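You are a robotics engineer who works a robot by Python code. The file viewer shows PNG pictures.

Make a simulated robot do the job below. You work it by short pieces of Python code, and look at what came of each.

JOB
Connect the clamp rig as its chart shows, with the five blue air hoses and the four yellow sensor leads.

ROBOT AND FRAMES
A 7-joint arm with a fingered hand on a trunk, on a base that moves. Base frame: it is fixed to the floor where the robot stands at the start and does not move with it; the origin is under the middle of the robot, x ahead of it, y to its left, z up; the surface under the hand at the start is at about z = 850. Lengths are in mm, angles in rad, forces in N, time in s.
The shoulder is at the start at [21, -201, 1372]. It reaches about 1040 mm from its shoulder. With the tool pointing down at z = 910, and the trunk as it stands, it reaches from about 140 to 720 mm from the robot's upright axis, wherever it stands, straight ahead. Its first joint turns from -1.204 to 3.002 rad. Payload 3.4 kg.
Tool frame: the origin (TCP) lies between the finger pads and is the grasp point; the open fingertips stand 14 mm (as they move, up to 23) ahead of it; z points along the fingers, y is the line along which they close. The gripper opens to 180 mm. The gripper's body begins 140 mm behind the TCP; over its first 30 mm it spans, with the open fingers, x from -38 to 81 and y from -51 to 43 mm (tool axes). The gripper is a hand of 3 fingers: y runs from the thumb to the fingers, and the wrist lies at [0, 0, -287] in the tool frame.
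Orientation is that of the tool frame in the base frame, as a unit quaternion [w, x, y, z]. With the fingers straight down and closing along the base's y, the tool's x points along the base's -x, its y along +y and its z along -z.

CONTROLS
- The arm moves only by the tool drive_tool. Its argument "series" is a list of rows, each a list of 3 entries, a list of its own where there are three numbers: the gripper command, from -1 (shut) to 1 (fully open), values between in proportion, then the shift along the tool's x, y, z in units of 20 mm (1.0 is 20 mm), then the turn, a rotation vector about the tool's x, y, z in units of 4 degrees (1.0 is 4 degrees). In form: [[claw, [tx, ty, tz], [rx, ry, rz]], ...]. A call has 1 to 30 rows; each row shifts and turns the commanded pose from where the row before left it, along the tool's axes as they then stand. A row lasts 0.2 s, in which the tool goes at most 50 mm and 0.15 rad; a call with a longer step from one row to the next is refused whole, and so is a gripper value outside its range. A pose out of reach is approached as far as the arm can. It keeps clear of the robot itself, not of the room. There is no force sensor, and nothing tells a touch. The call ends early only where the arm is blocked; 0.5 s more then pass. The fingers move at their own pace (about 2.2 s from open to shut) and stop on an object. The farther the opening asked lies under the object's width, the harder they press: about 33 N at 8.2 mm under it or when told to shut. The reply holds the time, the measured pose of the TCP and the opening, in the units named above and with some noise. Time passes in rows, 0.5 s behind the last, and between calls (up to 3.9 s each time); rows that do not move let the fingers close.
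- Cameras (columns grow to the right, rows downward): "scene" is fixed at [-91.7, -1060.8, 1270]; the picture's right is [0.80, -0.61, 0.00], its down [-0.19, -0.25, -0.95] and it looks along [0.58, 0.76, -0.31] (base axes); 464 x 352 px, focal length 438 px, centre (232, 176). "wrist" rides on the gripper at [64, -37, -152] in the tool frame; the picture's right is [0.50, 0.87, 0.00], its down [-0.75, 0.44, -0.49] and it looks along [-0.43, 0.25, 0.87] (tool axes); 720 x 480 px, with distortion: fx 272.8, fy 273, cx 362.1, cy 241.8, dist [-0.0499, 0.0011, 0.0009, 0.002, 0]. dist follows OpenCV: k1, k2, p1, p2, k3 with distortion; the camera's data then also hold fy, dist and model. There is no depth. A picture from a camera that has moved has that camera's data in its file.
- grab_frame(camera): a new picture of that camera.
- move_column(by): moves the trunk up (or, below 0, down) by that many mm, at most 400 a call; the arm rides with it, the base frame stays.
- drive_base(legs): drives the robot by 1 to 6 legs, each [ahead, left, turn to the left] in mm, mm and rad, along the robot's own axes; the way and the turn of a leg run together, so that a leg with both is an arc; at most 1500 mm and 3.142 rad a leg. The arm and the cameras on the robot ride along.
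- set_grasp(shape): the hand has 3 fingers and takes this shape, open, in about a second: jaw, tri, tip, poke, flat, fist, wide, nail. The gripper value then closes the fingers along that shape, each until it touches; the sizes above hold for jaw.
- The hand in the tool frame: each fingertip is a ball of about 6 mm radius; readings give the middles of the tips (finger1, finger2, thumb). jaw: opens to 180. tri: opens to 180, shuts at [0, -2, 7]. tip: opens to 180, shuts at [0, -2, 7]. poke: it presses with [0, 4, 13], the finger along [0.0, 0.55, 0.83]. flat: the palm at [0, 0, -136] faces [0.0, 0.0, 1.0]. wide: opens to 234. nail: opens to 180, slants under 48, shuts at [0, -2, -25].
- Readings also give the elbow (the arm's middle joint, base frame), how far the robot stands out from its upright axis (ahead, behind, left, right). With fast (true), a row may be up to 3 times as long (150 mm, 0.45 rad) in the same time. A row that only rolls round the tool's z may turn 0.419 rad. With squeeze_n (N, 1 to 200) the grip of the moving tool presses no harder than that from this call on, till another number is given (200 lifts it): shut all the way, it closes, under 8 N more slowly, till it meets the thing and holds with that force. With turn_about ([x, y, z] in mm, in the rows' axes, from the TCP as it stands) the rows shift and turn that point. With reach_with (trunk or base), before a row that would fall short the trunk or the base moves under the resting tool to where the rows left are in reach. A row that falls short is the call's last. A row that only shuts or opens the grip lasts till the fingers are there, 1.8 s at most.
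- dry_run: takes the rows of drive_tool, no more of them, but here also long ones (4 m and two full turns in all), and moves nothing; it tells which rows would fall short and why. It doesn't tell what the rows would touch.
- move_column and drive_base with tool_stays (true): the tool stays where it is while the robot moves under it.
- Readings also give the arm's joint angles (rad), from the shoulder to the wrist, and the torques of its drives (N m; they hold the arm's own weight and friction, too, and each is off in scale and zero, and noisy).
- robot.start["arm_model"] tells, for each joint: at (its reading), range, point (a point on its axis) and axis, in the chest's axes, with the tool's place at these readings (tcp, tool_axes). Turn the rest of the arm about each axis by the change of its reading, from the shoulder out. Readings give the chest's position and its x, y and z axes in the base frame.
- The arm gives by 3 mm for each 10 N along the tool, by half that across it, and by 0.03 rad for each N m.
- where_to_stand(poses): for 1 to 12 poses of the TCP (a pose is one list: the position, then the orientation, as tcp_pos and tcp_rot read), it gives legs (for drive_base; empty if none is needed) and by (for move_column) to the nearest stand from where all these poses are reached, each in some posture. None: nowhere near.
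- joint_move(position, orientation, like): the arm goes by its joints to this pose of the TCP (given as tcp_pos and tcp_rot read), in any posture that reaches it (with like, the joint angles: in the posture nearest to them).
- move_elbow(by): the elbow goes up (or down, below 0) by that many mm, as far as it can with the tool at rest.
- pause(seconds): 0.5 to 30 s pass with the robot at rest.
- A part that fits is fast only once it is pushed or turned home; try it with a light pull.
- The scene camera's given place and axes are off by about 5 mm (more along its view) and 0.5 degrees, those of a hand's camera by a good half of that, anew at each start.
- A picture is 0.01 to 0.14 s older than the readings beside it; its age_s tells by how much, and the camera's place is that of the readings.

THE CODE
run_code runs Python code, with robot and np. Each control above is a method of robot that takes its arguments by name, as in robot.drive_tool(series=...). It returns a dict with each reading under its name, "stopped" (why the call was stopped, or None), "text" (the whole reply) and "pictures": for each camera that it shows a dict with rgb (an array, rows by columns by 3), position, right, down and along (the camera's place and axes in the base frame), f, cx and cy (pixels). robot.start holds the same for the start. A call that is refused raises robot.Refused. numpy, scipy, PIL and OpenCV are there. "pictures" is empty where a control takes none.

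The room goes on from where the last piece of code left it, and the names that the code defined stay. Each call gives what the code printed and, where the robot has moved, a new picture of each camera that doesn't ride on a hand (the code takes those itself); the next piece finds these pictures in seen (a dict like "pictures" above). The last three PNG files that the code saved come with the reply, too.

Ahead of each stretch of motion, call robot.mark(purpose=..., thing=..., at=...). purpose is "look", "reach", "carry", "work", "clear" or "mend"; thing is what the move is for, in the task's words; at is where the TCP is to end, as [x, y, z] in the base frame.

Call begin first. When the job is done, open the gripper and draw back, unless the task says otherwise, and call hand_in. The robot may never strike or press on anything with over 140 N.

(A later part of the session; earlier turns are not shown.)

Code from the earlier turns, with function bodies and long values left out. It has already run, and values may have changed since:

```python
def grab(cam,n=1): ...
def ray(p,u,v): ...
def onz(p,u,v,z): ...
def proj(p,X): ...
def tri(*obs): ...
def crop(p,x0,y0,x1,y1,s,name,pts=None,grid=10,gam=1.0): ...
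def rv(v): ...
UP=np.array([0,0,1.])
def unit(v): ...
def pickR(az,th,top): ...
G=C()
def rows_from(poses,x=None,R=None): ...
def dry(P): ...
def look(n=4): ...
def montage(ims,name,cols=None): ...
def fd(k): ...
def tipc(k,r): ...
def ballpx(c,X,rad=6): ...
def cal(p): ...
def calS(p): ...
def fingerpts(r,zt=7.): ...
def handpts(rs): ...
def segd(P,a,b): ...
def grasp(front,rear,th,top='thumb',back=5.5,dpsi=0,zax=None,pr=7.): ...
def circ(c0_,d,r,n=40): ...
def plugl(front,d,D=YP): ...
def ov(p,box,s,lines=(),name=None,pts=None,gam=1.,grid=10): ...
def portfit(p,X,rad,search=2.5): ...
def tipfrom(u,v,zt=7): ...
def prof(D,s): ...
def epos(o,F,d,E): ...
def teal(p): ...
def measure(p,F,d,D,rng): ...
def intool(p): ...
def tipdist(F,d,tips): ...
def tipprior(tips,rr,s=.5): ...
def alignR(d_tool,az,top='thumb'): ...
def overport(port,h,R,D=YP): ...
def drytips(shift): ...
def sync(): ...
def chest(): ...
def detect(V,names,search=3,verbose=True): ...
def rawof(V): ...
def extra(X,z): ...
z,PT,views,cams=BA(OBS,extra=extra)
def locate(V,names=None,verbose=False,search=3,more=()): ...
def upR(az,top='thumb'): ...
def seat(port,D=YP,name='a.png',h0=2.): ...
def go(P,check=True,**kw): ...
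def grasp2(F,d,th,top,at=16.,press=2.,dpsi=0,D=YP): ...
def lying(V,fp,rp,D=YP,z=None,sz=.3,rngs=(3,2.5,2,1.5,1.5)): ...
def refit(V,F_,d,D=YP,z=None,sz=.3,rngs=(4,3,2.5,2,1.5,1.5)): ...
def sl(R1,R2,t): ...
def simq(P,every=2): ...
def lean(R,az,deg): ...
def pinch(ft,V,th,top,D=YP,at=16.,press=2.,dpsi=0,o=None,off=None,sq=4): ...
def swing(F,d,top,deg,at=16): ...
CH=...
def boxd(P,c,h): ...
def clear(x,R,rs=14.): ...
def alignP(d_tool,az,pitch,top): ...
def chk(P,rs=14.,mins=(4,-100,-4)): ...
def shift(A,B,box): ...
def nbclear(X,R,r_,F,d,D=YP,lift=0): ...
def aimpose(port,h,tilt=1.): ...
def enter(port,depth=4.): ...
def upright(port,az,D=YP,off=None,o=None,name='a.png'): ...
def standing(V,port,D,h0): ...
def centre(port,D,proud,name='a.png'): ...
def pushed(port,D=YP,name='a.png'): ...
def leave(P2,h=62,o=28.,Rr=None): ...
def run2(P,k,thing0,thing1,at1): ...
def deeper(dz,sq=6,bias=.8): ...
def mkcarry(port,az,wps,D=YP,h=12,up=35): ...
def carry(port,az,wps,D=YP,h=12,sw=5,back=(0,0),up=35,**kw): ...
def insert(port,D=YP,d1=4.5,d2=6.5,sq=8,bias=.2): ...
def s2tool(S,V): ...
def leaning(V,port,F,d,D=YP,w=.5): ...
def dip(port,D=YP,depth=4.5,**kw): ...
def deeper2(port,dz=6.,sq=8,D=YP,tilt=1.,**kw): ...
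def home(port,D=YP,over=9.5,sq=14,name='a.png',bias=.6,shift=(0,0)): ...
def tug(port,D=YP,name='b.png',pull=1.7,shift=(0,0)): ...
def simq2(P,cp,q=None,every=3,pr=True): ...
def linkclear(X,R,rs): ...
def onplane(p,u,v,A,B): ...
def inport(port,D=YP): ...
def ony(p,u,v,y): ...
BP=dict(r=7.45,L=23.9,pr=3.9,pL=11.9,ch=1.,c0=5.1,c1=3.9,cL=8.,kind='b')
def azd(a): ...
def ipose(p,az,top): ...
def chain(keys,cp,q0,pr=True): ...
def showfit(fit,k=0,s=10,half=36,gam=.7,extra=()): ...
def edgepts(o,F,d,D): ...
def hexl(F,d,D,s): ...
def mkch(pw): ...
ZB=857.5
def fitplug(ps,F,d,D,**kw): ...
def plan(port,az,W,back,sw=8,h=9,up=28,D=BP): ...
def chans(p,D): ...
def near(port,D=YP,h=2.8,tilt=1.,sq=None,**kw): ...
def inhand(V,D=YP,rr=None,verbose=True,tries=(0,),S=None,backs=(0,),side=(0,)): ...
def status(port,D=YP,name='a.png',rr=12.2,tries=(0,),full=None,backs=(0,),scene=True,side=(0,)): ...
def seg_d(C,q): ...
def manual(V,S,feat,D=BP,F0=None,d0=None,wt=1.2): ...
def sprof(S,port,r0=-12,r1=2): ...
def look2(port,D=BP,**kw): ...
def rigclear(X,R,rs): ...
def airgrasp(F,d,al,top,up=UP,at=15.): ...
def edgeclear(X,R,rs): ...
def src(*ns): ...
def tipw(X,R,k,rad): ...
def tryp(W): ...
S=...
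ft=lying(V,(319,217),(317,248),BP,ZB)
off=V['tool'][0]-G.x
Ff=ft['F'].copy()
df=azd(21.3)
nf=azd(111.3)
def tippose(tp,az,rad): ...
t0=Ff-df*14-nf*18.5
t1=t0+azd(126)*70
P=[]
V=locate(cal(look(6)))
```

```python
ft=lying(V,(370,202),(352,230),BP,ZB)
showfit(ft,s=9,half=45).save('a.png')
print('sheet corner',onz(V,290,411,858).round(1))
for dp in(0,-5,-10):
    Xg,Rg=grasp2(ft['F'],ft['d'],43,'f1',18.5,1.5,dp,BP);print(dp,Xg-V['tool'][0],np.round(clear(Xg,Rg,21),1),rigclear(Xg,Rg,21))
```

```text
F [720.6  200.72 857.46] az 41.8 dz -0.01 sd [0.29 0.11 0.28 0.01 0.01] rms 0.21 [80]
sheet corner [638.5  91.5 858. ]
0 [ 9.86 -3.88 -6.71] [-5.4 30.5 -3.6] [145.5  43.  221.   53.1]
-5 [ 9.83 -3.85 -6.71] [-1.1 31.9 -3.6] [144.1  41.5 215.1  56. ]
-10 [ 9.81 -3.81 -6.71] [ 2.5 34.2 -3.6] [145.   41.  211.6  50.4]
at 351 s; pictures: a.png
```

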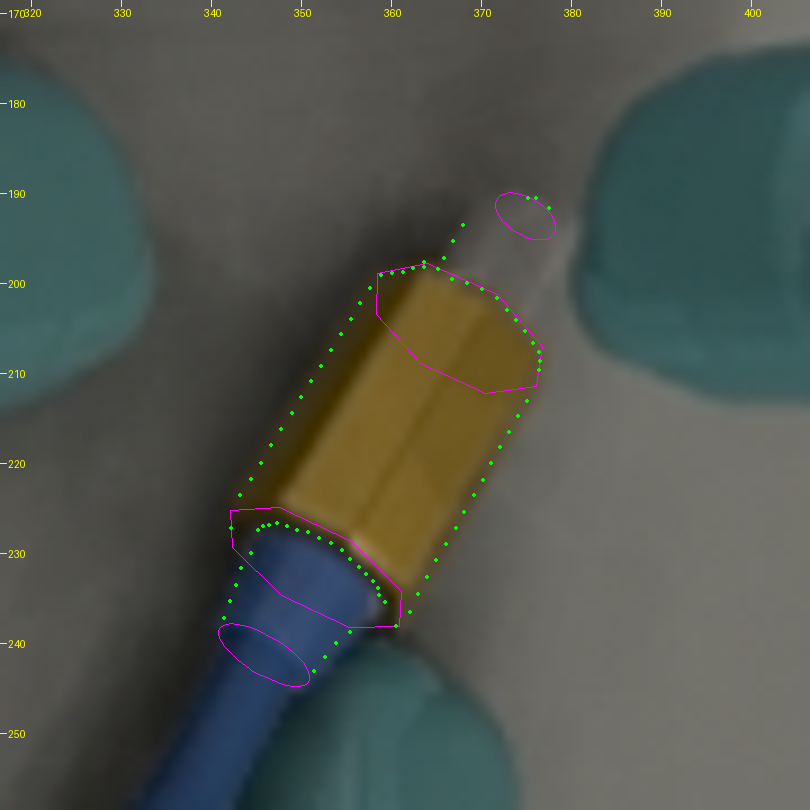

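```python
n_=unit(np.cross(CH['bl']-CH['br'],CH['tr']-CH['br']))
for u in[(290,411),(335,416),(480,433),(600,441),(715,446)]:
    r_=ray(V,*u);o=np.array(V['position']);t=((CH['br']-o)@n_)/(r_@n_);print(u,(o+t*r_).round(1))
print(CH['bl']+(CH['tr']-CH['br'])*.3)
for sh in(0,6,12):
  for dp in(-4,-8):
    Xg,Rg=grasp2(ft['F']+azd(130)*sh,ft['d'],43,'f1',18.5,1.5,dp,BP);H=handpts(21);Pw=H[:,:3]@Rg.T+Xg
    print(sh,dp,np.round(clear(Xg,Rg,21),1),Pw[55].round(),Pw[45].round())
```

```text
(290, 411) [638.4  91.7 858.3]
(335, 416) [653.1  92.9 883.2]
(480, 433) [689.9  93.6 945.6]
(600, 441) [713.4  95.  985.6]
(715, 446) [ 733.6   94.8 1019.8]
[684.05  95.9  935.89]
0 -4 [-2.3 31.5 -3.6] [681. 102. 893.] [645.  98. 936.]
0 -8 [ 1.  33.2 -3.6] [675. 104. 893.] [639. 103. 936.]
6 -4 [ 2.6 32.5 -3.6] [677. 107. 893.] [641. 103. 936.]
6 -8 [ 5.7 34.5 -3.6] [671. 109. 893.] [635. 107. 936.]
12 -4 [ 7.6 33.7 -3.6] [673. 111. 893.] [638. 108. 936.]
12 -8 [10.6 36.  -3.6] [667. 113. 893.] [631. 112. 936.]
at 351 s; pictures: none, as the robot has not moved
```

```python
off=V['tool'][0]-G.x
Fs=ft['F']+azd(130)*10
X1,R1=grasp2(ft['F']+azd(130)*1,ft['d'],43,'f1',18.5,1.5,-10,BP);X2,R2=grasp2(Fs,ft['d'],43,'f1',18.5,1.5,-5,BP)
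P=[(X1-off+UP*5.5,R1,31.),((X1+X2)/2-off+UP*4.5,sl(R1,R2,.5),30.),(X2-off+UP*2,R2,29.),(X2-off,R2,29.),(X2-off,R2,29.),(X2-off,R2,0.)]
print([np.round(clear(x+off,R_,21),1).tolist() for x,R_,o in P])
robot.mark(purpose='reach',thing='other plug of the first blue air hose',at=X2.tolist())
go(P,squeeze_n=4);G.top='f1'
x=X2+UP*.45;G.F=(Fs-x)@R2;G.d=unit(rv(UP*np.radians(-3))@ft['d'])@R2
V=locate(cal(look(6)));ft=refit(V,Fs,ft['d'],BP,ZB,sz=.8);x,R=V['tool'];print((ft['F']-x)@R,ft['d']@R,G.F,G.d,tipdist((ft['F']-x)@R,ft['d']@R,V['tips'])[:2])
showfit(ft,s=9,half=45).save('a.png')
```

```text
[[3.4, 39.7, 1.9], [4.9, 38.4, 0.9], [6.7, 35.7, -1.6], [6.8, 33.8, -3.6], [6.8, 33.8, -3.6], [6.8, 33.8, -3.6]]
t 353.5 stop None tcp [700.4 197.9 867.2] err [-0.73  0.57  5.22] rot err [ 0.16 -0.79  0.18] open 15.7
  tips [[9.5, 4.9, 7.4], [-13.7, 9.4, 6.9], [0.4, -13.4, 6.7]] q [0.73, 0.735, -1.089, 1.225, 1.396, -0.454, 0.576]
locate [] rms px 0.00 tool-cmd [-1.26  0.14  4.82] [ 0.07 -0.78  0.06]
F [716.56 210.39 854.49] az 47.9 dz -0.01 sd [0.83 0.2  0.96 0.01 0.02] rms 0.30 [46]
[ 4.63  2.22 23.88] [0.66 0.16 0.73] [ 6.46  1.87 19.76] [0.6  0.31 0.74] (array([ -8.34, -23.39, -17.89]), array([15.26, 11.34, 15.4 ]))
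at 353 s; pictures: scene, a.png
```

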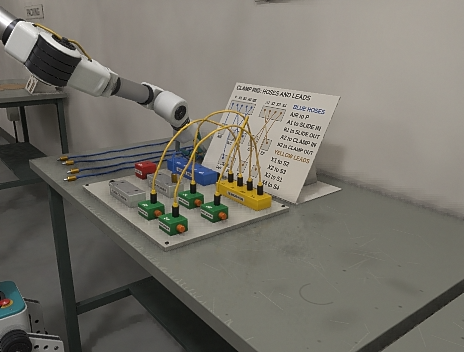

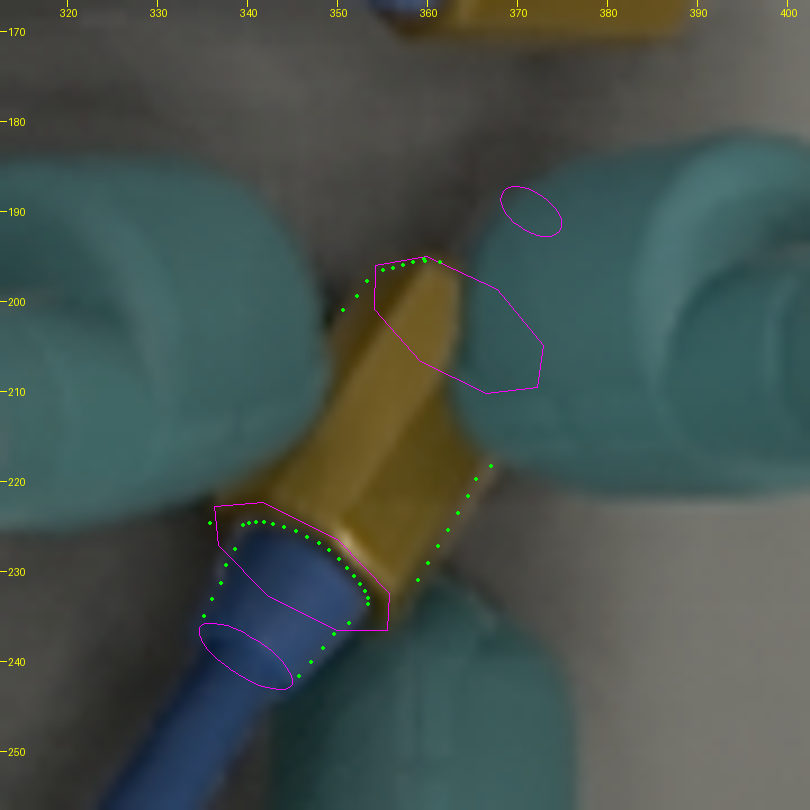

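```python
ft=refit(V,ft['F']+[0,0,2.5],ft['d'],BP,ZB,sz=.1);x,R=V['tool'];Ft,dt=(ft['F']-x)@R,ft['d']@R;print(Ft,dt,tipdist(Ft,dt,V['tips']))
print(np.array(V['tips'])@R.T+x)
ft2=inhand(V,BP,tries=(0,),side=(0,-8,8))
montage([showfit(ft,s=8,half=45),showfit(ft2,s=8,half=45)],'a.png')
```

```text
F [716.86 210.4  854.18] az 48.0 dz -0.00 sd [0.8  0.19 0.93 0.01 0.02] rms 1.83 [46]
[ 4.49  2.33 24.27] [0.67 0.16 0.73] (array([ -8.51, -23.61, -18.08]), array([15.62, 11.2 , 15.69]), array([[ 10.68,   3.96, -10.69],
       [ -2.45,  10.93,  -0.21],
       [  7.96, -12.77,  -4.43]]))
[[709.68 205.5  869.7 ]
 [709.13 185.59 856.96]
 [693.36 207.26 857.5 ]]
F [ 5.26  1.79 21.54] d [0.64 0.17 0.75] tilt 41.6 rms 0.28 [43] [ -7.32 -21.84 -16.78] [13.19 12.44 13.89]
at 353 s; pictures: a.png
```

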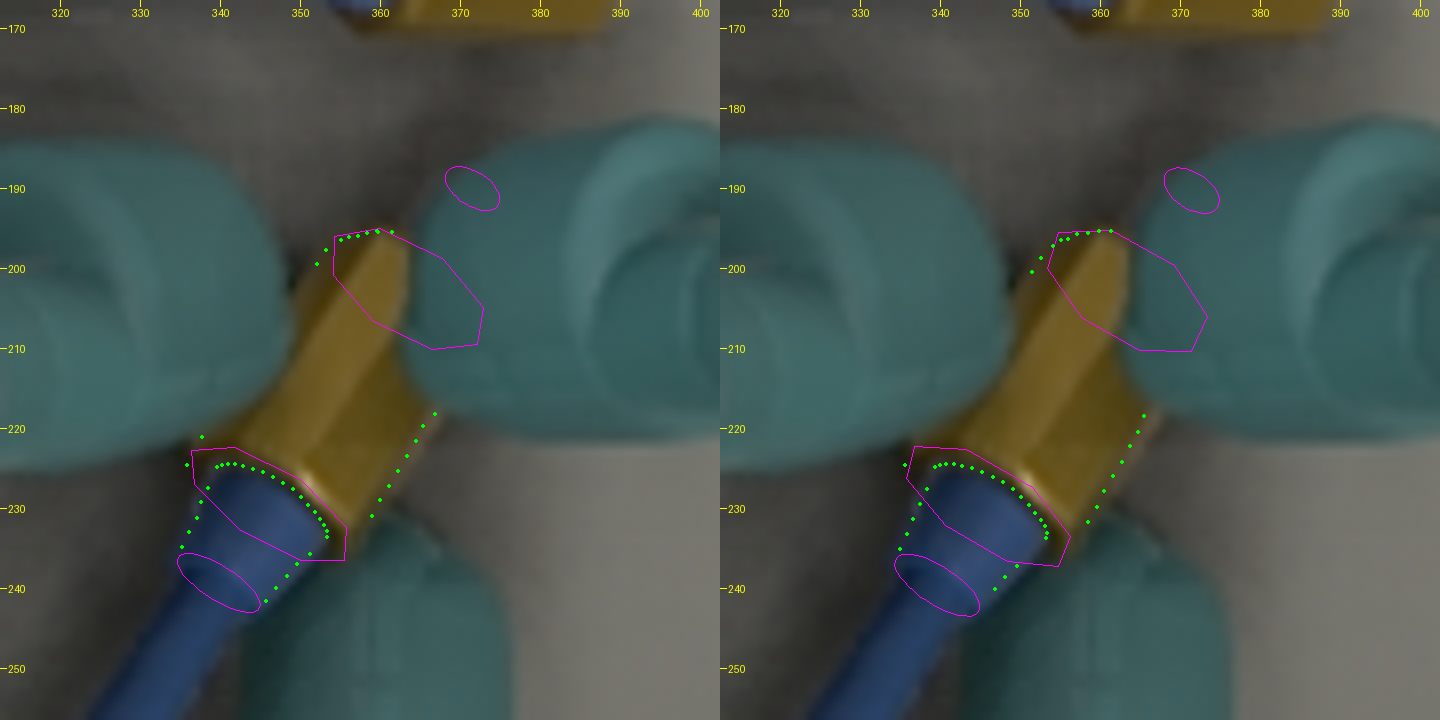

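```python
G.F,G.d=ft2['F'],ft2['d']
P=plan('A2',82,[((665,185,935),.1),((610,110,1000),.45),((570,20,1005),.85)],back=(-.45,-.1),sw=5,h=10)
simq(P,3);print(rigclear(P[-1][0]-UP*22,P[-1][1],14))
```

```text
rows 18 min clearance chart/rig/table [11.22 22.68 -0.82] [ 0 17  0]
every row is in reach
[11, 11, 11, 17, 33, 43, 52, 64, 72, 82, 91, 99, 106, 114, 120, 119, 107, 98]
0 [ 0.74  0.73 -1.08  1.2   1.44 -0.47  0.54] 0.0 0.0 [ 198.   25. 1213.] [ 531.   71. 1062.]
3 [ 0.73  0.81 -1.09  1.36  1.29 -0.52  0.72] 0.0 0.0 [ 183.   -1. 1228.] [ 521.   72. 1101.]
6 [ 0.86  0.95 -1.15  1.62  1.13 -0.88  0.83] 0.0 0.0 [ 178.  -37. 1279.] [ 518.   87. 1214.]
9 [ 1.    0.99 -1.23  1.69  1.08 -1.22  0.71] 0.0 0.0 [ 188.  -45. 1311.] [ 524.  100. 1275.]
12 [ 1.09  0.95 -1.36  1.68  0.96 -1.46  0.57] 0.0 0.0 [ 205.  -36. 1321.] [ 532.  128. 1277.]
15 [ 1.11  0.93 -1.54  1.62  0.77 -1.57  0.43] 0.0 0.0 [ 212.  -28. 1315.] [ 525.  140. 1224.]
17 [ 1.06  0.87 -1.6   1.53  0.71 -1.52  0.43] 0.0 0.0 [ 219.  -13. 1296.] [ 524.  147. 1170.]
[ 70.4   0.7 168.6  34.7]
at 353 s; pictures: scene
```

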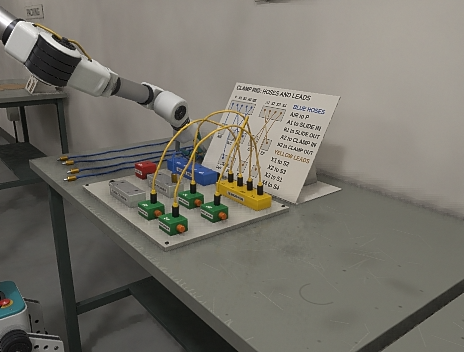

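```python
carry('A2',82,[((665,190,935),.1),((610,112,1000),.45),((570,20,1005),.85)],BP,h=11,sw=5,back=(-.5,0),up=30);print(G.last['opening'])
```

```text
rows 18 min clearance chart/rig/table [11.65 23.68 -0.82] [ 0 17  0]
every row is in reach
t 357.7 stop None tcp [554.5 -21.3 940.2] err [-2.02  0.15 -0.55] rot err [ 0.27 -0.8   0.05] open 14.2
  tips [[6.5, 3.4, 6.4], [-10.8, 9.5, 6.1], [0.4, -12.6, 5.9]] q [1.035, 0.885, -1.562, 1.573, 0.677, -1.553, 0.44]
locate ['B1', 'A1', 'P'] rms px 0.04 tool-cmd [-3.16  1.93  0.39] [ 0.32 -0.84  0.12]
F [ 0.77  0.37 24.16] d [0.44 0.13 0.89] tilt 27.5 rms 0.3 [37, 73] [-12.83 -19.93 -18.08] [13.89 12.09 13.23]
pin-port [-1.59 -3.68 12.29] (wrist only [-1.94 -2.95 12.74] ) dir [ 0.06 -0.15 -0.99]
14.2
at 358 s; pictures: scene, a.png, b.png
```

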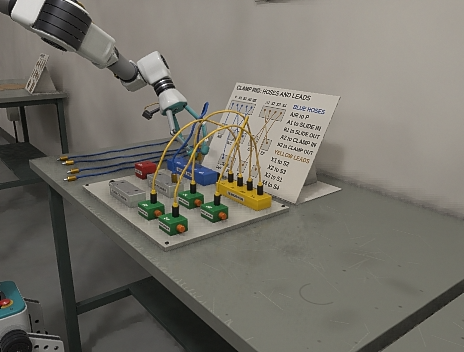

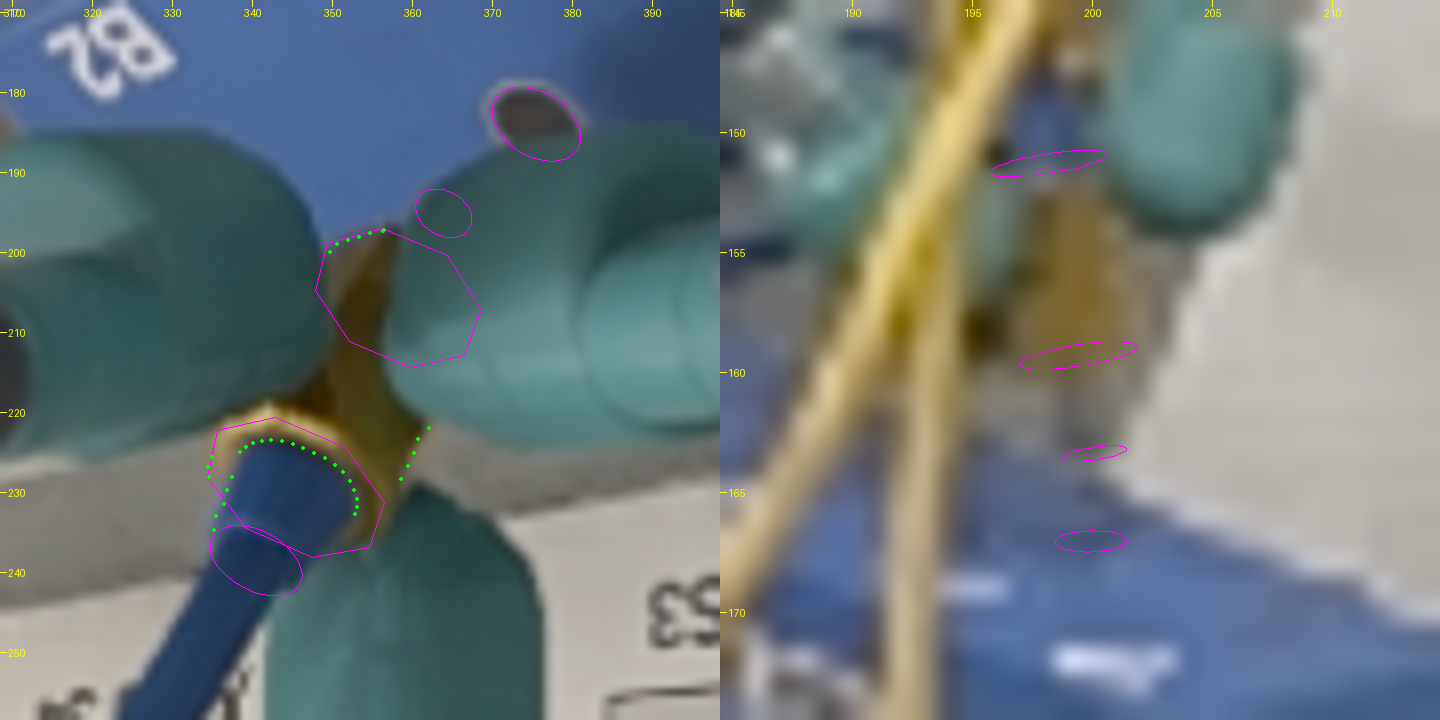

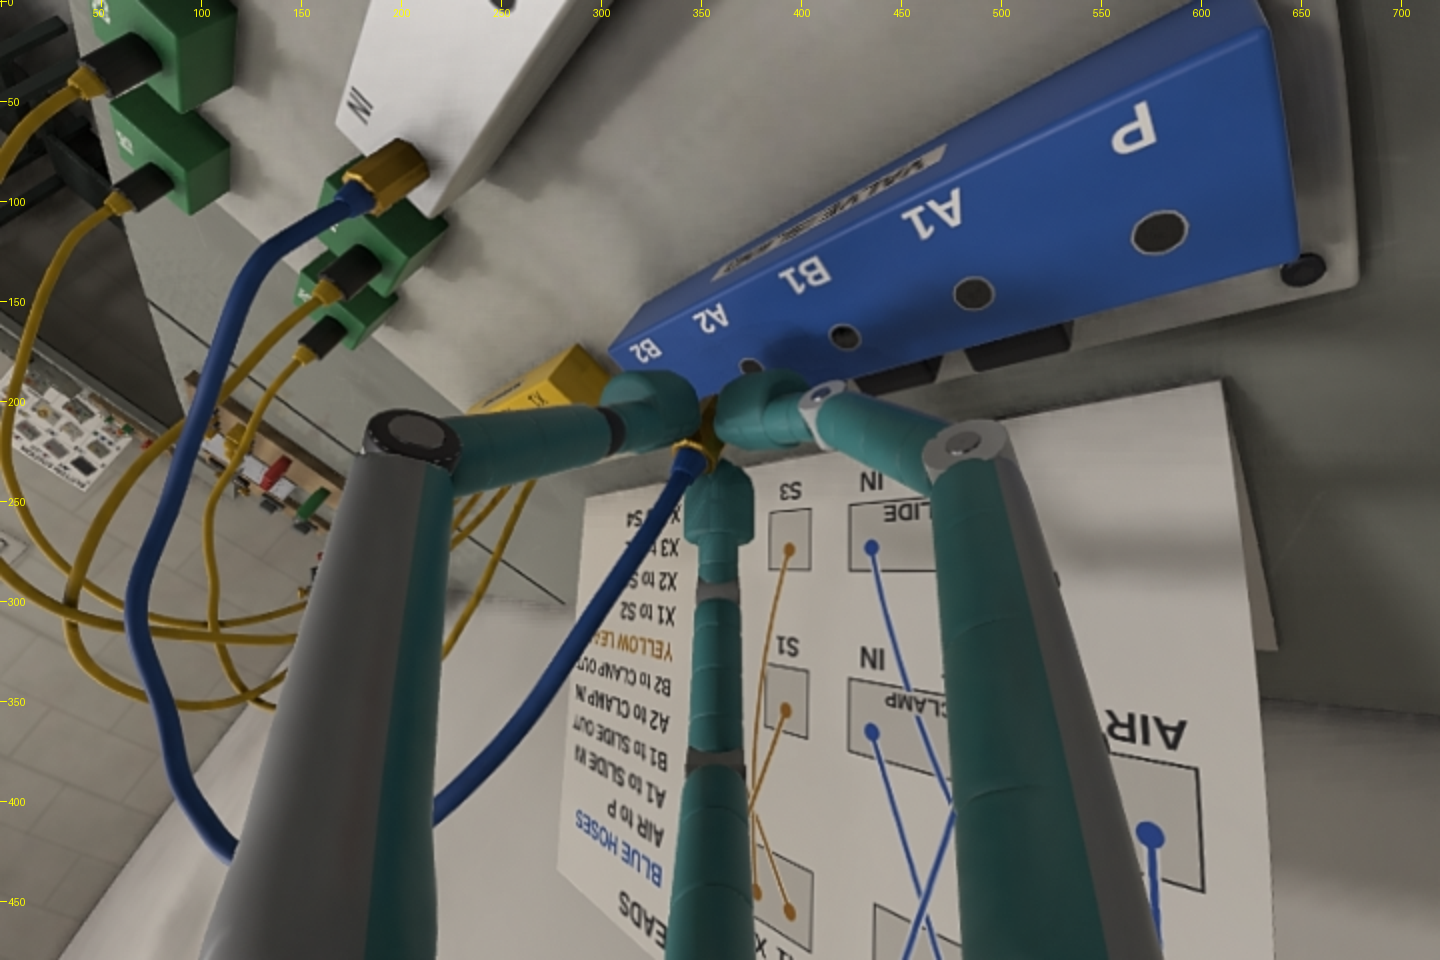

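```python
G.pin=(G.pin+G.ft['pin1'])/2
near('A2',BP,h=3.5,tilt=1.,sq=7,tries=(0,5))
```

```text
t 359.3 stop None tcp [558.  -22.5 934.7] err [-2.27  0.5   0.96] rot err [ 0.33 -0.75 -0.08] open 13.2
  tips [[4.7, 1.4, 4.6], [-10.8, 9.5, 6.1], [-0.1, -11.3, 6.1]] q [1.066, 0.906, -1.527, 1.517, 0.843, -1.466, 0.318]
locate ['B1', 'A1', 'P'] rms px 0.07 tool-cmd [-2.76  1.24  0.57] [ 0.28 -0.88 -0.  ]
F [ 1.26  0.3  23.28] d [0.46 0.13 0.88] tilt 28.5 rms 0.27 [32, 53] [-14.7  -19.42 -17.25] [12.08 12.16 11.58]
pin-port [ 0.15 -0.08  3.97] (wrist only [ 0.49 -1.66  3.23] ) dir [-0.01  0.01 -1.  ]
at 359 s; pictures: scene, a.png
```

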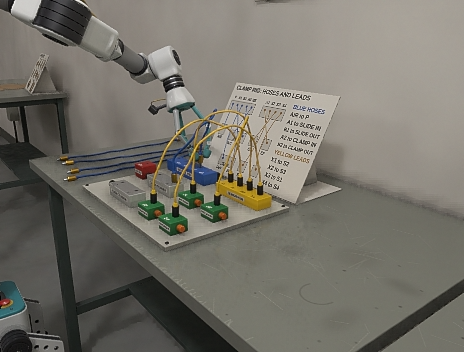

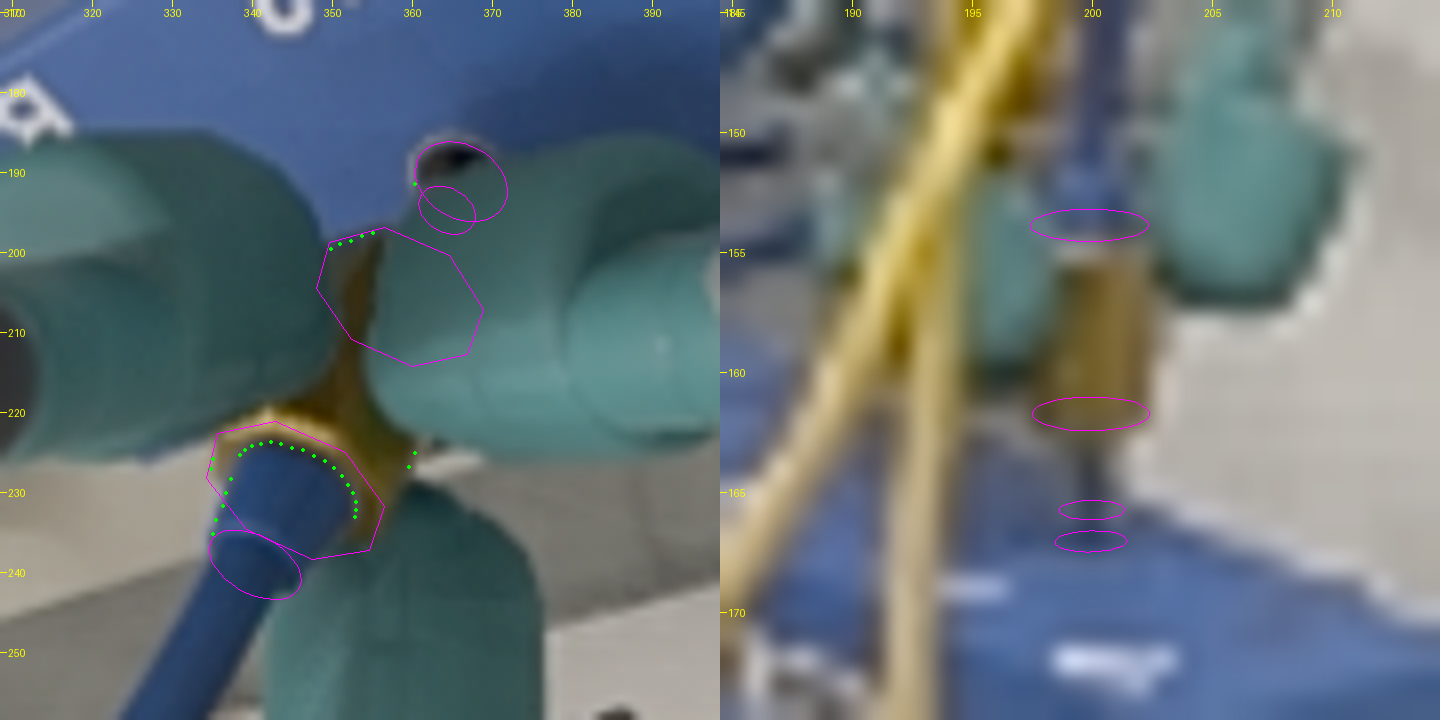

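```python
G.pin=G.pin*.65+G.ft['pin1']*.35;V0=G.V
dip('A2',BP,depth=4.5)
montage([crop(v,320,175,390,245,10,None,gam=.7) for v in(V0,G.V)],'b.png')
```

```text
t 360.6 stop None tcp [558.3 -20.2 928.5] err [-1.57  1.92  3.06] rot err [ 0.1  -0.67 -0.03] open 13.7
  tips [[3.7, 0.9, 5.3], [-11.8, 7.7, 6.8], [0.3, -12.7, 6.7]] q [1.058, 0.892, -1.532, 1.504, 0.829, -1.464, 0.328]
locate ['B1', 'A1', 'P'] rms px 0.06 tool-cmd [-2.13  2.6   3.41] [-0.01 -0.74 -0.04]
F [-0.29 -1.29 23.04] d [0.48 0.11 0.87] tilt 29.8 rms 0.29 [34, 63] [-13.22 -18.67 -15.16] [12.67 11.34 12.94]
pin-port [-0.77  0.21 -0.22] (wrist only [-0.81  0.41 -0.14] ) dir [-0.04  0.02 -1.  ]
at 361 s; pictures: scene, a.png, b.png
```

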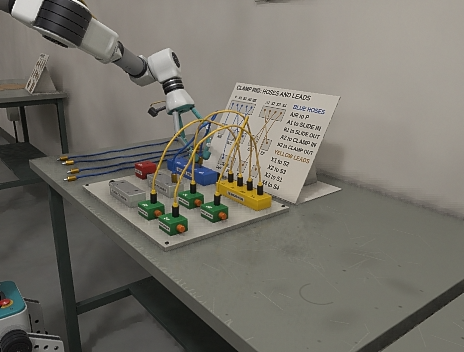

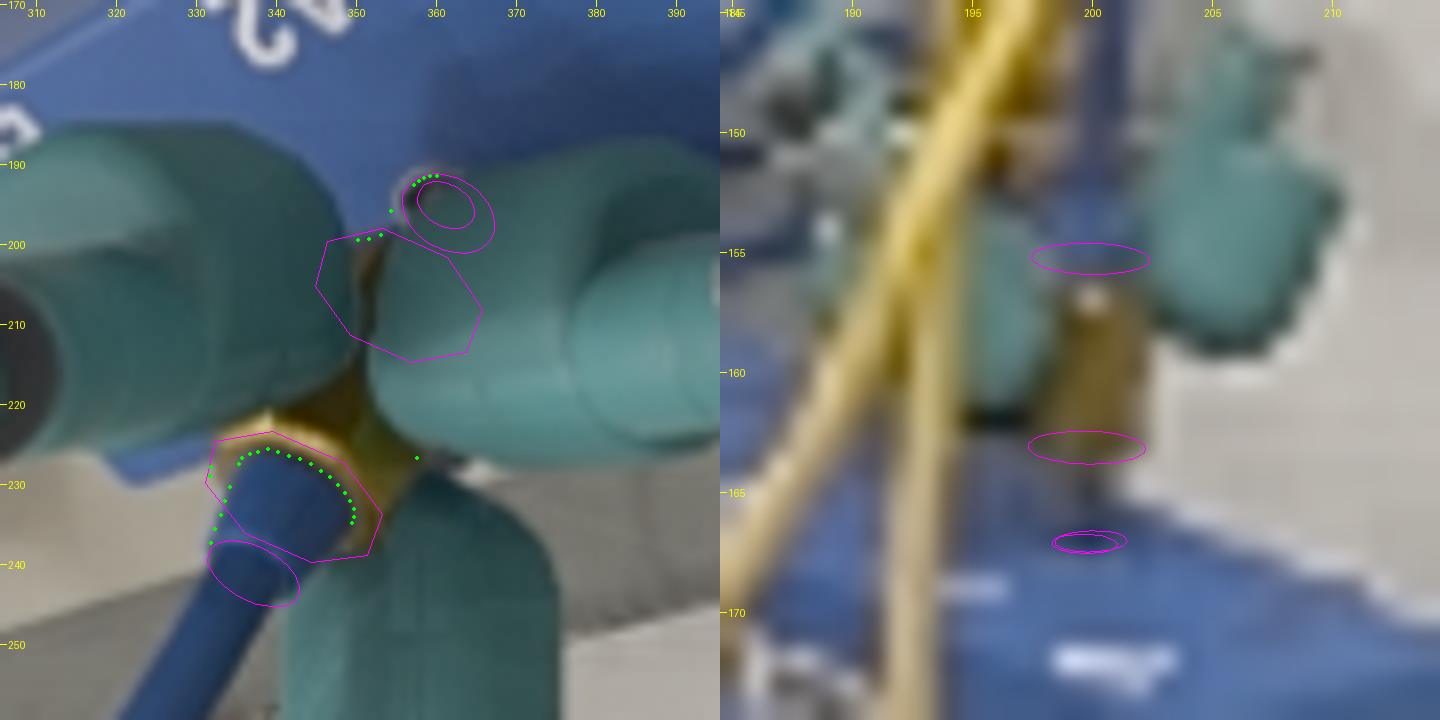

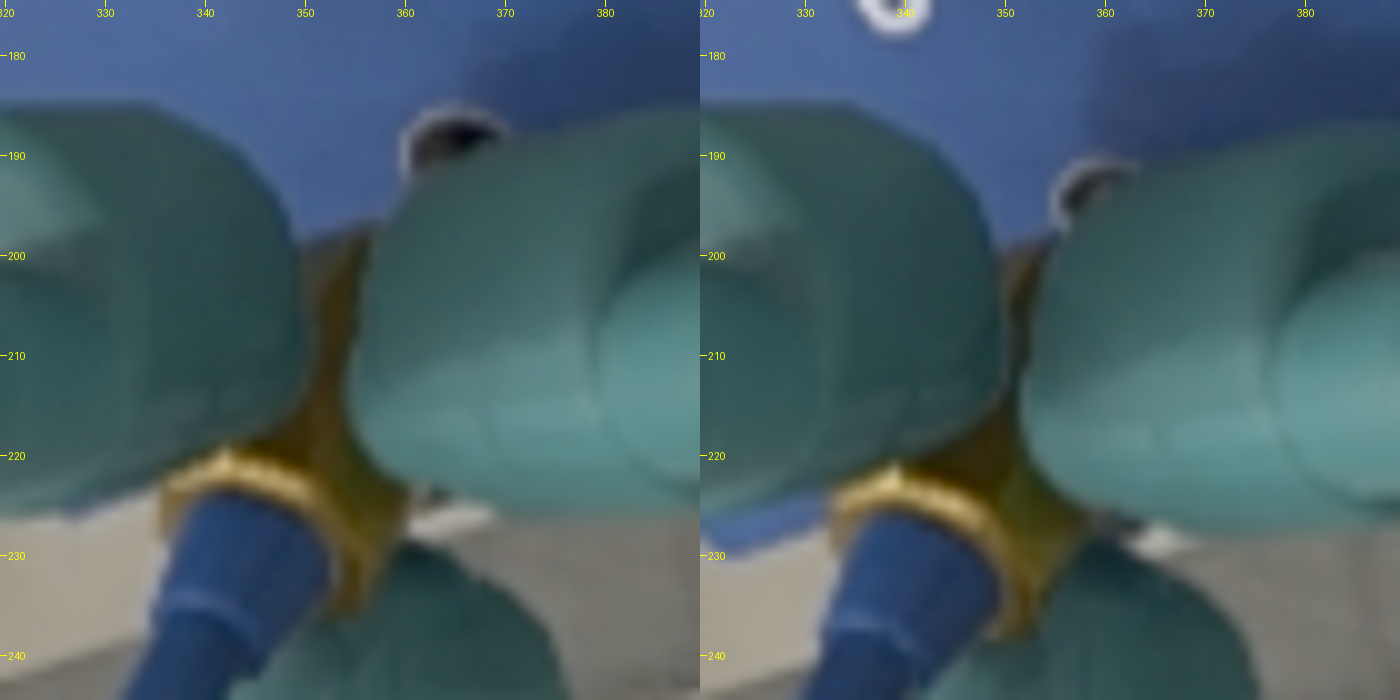

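```python
V=locate(cal(look(16)));x,R=V['tool'];S=calS(grab('scene',48));u=proj(S,PT['A2'])[0].round()
Fw,dw=x+R@G.F,R@G.d
im1=crop(V,345,182,377,214,22,None,gam=.6,grid=5)
im2=ov(V,(345,182,377,214),22,[circ(PT['A2'],UP,4.3),circ(Fw+dw*(12.2-1.3),dw,3.97),circ(Fw+dw*6,dw,3.97)],gam=.6,grid=5)
montage([im1,im2],'a.png')
crop(S,int(u[0]-12),int(u[1]-20),int(u[0]+12),int(u[1]+6),30,'b.png',grid=2,gam=.8);sprof(S,'A2',-12,-1)
for k in('B1','A1','P'):print(k,portfit(V,PT[k],4.3)[1:])
```

```text
locate ['B1', 'A1', 'P'] rms px 0.06 tool-cmd [-2.13  2.6   3.41] [-0.01 -0.74 -0.04]
-12.1:-5.89(0.22) -11.1:-5.96(0.18) -10.1:-2.07(0.37) -9.1:-0.62(0.88) -8.1:-0.53(0.89) -7.1:-0.63(0.93) -6.1:-1.15(1.04) -5.1:-1.77(1.10) -4.1:-1.12(0.61) -3.1:-5.11(0.13) -2.1:-5.97(0.08)
B1 (np.float64(4.29485316109215), np.float64(0.07597874634463579), 48, array([558.09,   9.16, 896.9 ]))
A1 (np.float64(4.406901822328322), np.float64(0.0703824932869694), 48, array([557.26,  49.35, 896.9 ]))
P (np.float64(4.427469118899679), np.float64(0.05782953924267808), 48, array([556.46,  89.5 , 896.9 ]))
at 361 s; pictures: a.png, b.png
```

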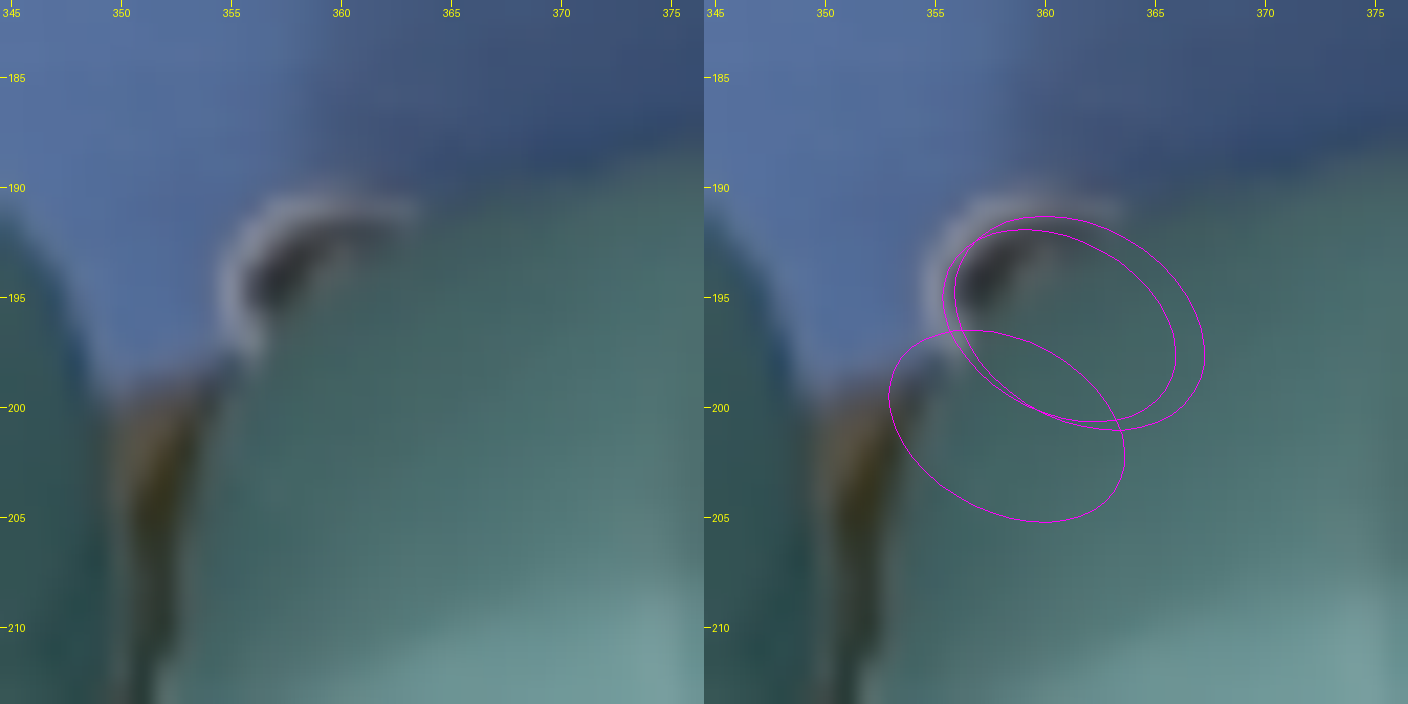

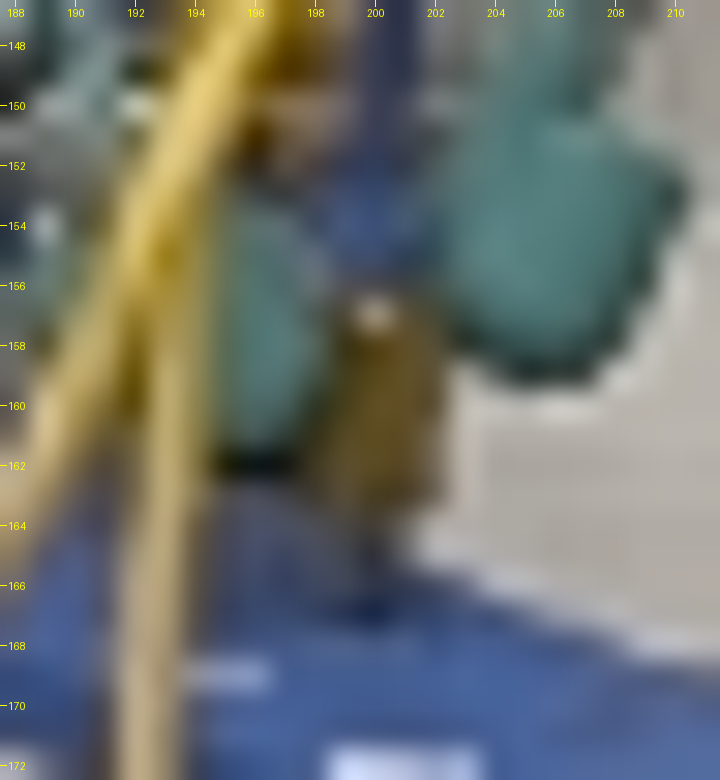

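```python
r_=ray(V,358,195);ur=unit(np.cross(r_,UP));print('view',r_,'right',ur)
for q in[(355.4,195),(358.5,194.5),(356.7,197.5)]:
    r_=ray(V,*q);n=unit(np.cross(r_,UP));print(q,'lateral from port axis',((np.array(V['position'])-PT['A2'])@n).round(2))
print('fit pin lateral',(G.pin-PT['A2'])@ur,'front lateral',(Fw-PT['A2'])@ur, 'front z',(Fw-PT['A2']))
showfit(G.ft,s=18,half=26).save('a.png')
```

```text
view [ 0.34 -0.61 -0.71] right [-0.87 -0.49  0.  ]
(355.4, 195) lateral from port axis 4.2
(358.5, 194.5) lateral from port axis 2.49
(356.7, 197.5) lateral from port axis 2.54
fit pin lateral 0.5652197483184209 front lateral 0.2978463506027613 front z [-0.32 -0.04 11.97]
at 361 s; pictures: a.png
```

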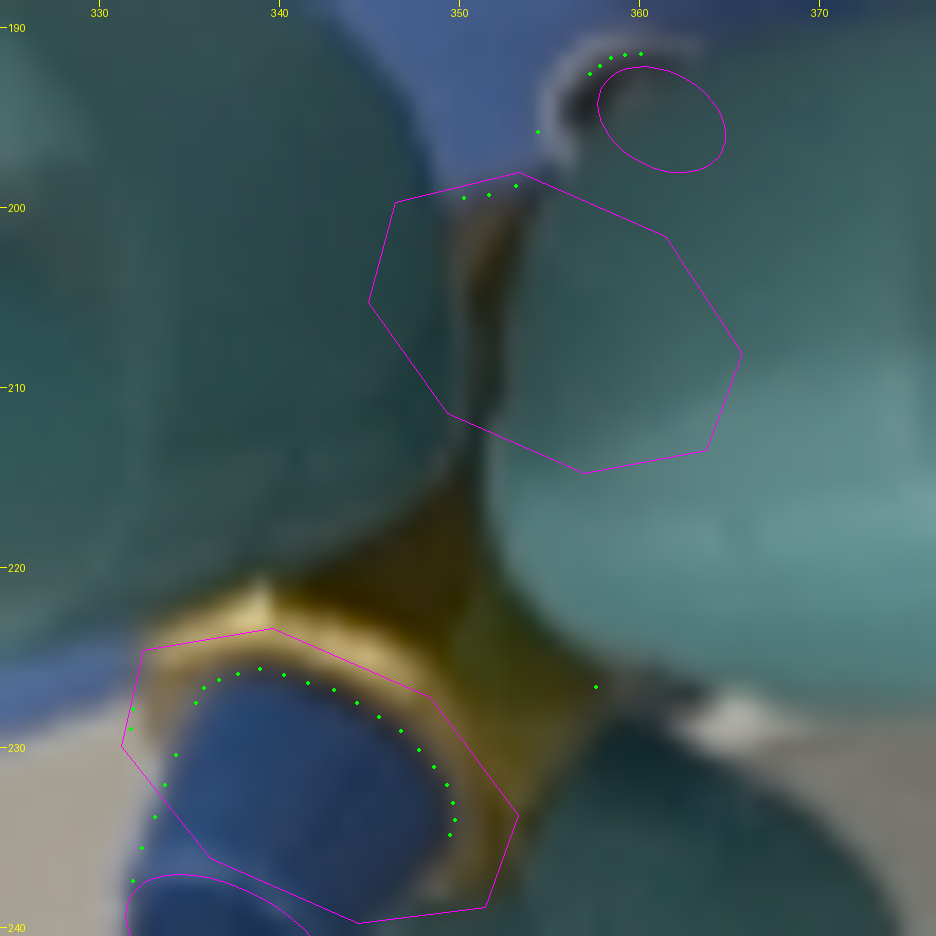

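```python
s=np.array([-1.3,-1.3,0]);X=G.x.copy();V0=G.V
go([(X+UP*3,G.R,0.),(X+UP*5.5+s*.6,G.R,0.),(X+UP*5+s,G.R,0.),(X+UP*3+s,G.R,0.),(X+UP*1+s,G.R,0.),(X+s,G.R,0.)])
G.F,G.d=np.array([1.26,.3,23.3]),unit([.46,.13,.88])
status('A2',BP,backs=(0,3))
montage([crop(v,320,175,390,245,10,None,gam=.7) for v in(V0,G.V)],'b.png')
```

```text
t 362.2 stop None tcp [556.1 -22.7 927.1] err [-2.47  0.72  1.66] rot err [ 0.28 -0.62  0.02] open 13.6
  tips [[4.4, 1.9, 5.9], [-11.8, 7.7, 6.8], [0.2, -11.3, 7.6]] q [1.052, 0.897, -1.529, 1.508, 0.826, -1.461, 0.326]
locate ['B1', 'A1', 'P'] rms px 0.04 tool-cmd [-2.39  1.93  2.19] [-0.02 -0.75 -0.13]
F [-1.1  -0.28 23.72] d [0.43 0.15 0.89] tilt 27.0 rms 0.28 [29, 58] [-13.19 -18.46 -15.47] [13.36 11.13 11.99]
pin-port [-0.28 -2.79 -1.82] (wrist only [-0.3  -2.96 -1.72] ) dir [ 0.03 -0.02 -1.  ]
at 362 s; pictures: scene, a.png, b.png
```

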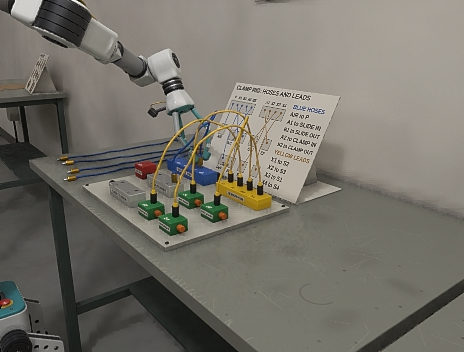

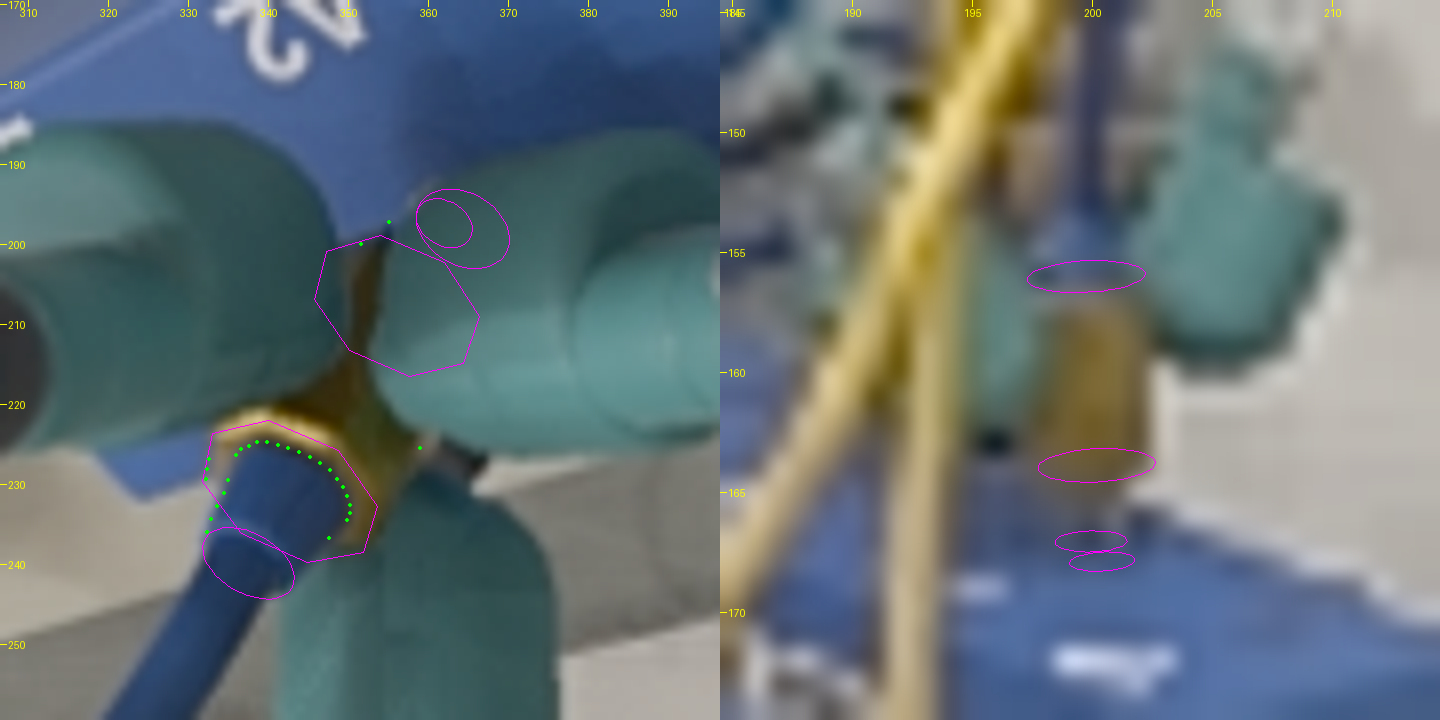

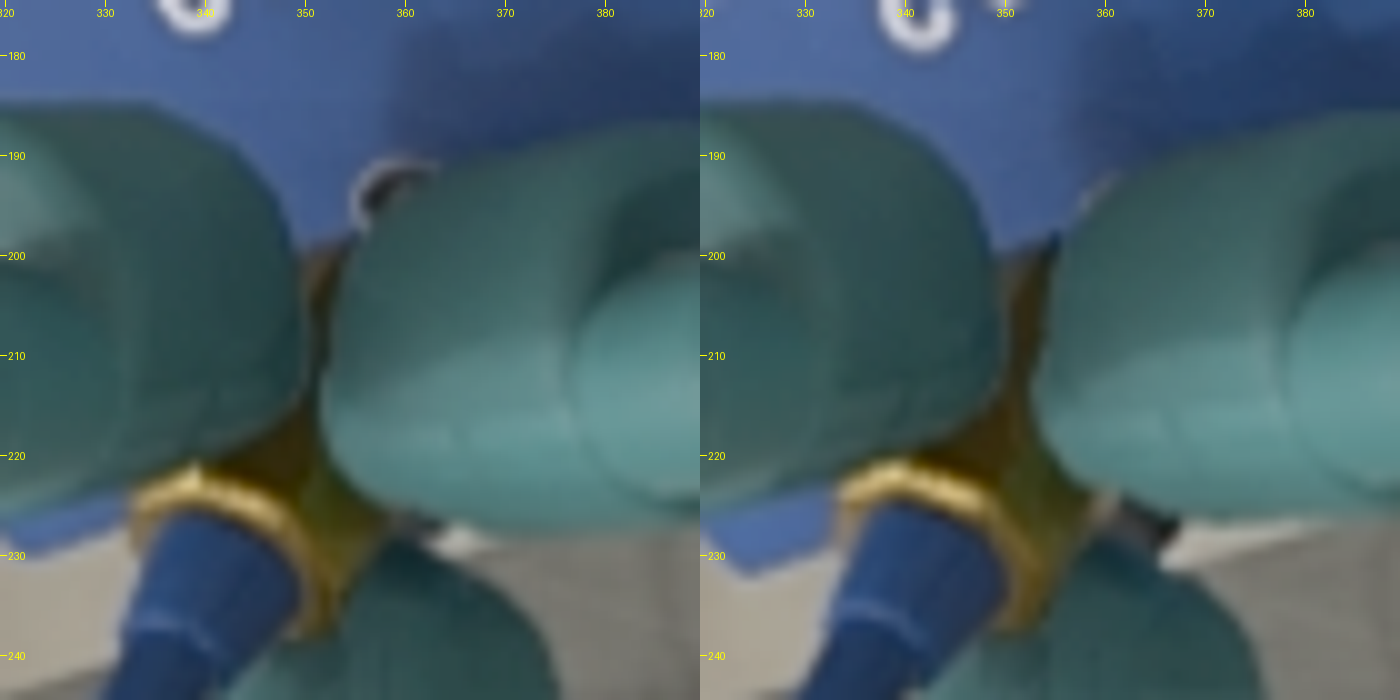

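```python
inport('A2',BP);V0=G.V
go([(G.x+np.array([0,.3,-7.])*t,G.R,0.) for t in(.15,.5,.85,1)],squeeze_n=12)
status('A2',BP,backs=(0,3));inport('A2',BP)
montage([crop(v,320,175,390,245,10,None,gam=.7) for v in(V0,G.V)],'b.png')
```

```text
in port: pin [-0.01 -0.07 -0.96] dir [ 0.04  0.03 -1.  ] [29] 0.28 (array([-11.8 , -17.33, -14.71]), array([11.77, 11.21, 11.38]))
t 363.7 stop None tcp [555.9 -22.2 918.7] err [-2.67  0.92  0.26] rot err [ 0.28 -0.62  0.02] open 1.3
  tips [[3.8, 2.7, 8.4], [-7.0, 4.1, 7.8], [0.3, -7.6, 7.5]] q [1.044, 0.887, -1.532, 1.492, 0.82, -1.449, 0.33]
locate ['B1', 'A1', 'P'] rms px 0.04 tool-cmd [-2.03  2.33  1.05] [ 0.08 -0.71 -0.06]
F [-3.2  -0.7  17.97] d [0.75 0.46 0.47] tilt 62.1 rms 0.23 [4, 31] [ 2.36 -5.43 -5.43] [12.1  10.55 11.83]
pin-port [ 1.49  5.89 -1.67] (wrist only [ 0.06  5.35 -4.95] ) dir [ 0.14  0.56 -0.82]
in port: pin [ 0.31  0.76 -2.97] dir [ 0.14  0.34 -0.93] [5] 0.21 (array([ 0.36, -6.26, -6.49]), array([14.56, 11.77, 11.62]))
at 365 s; pictures: scene, a.png, b.png
```

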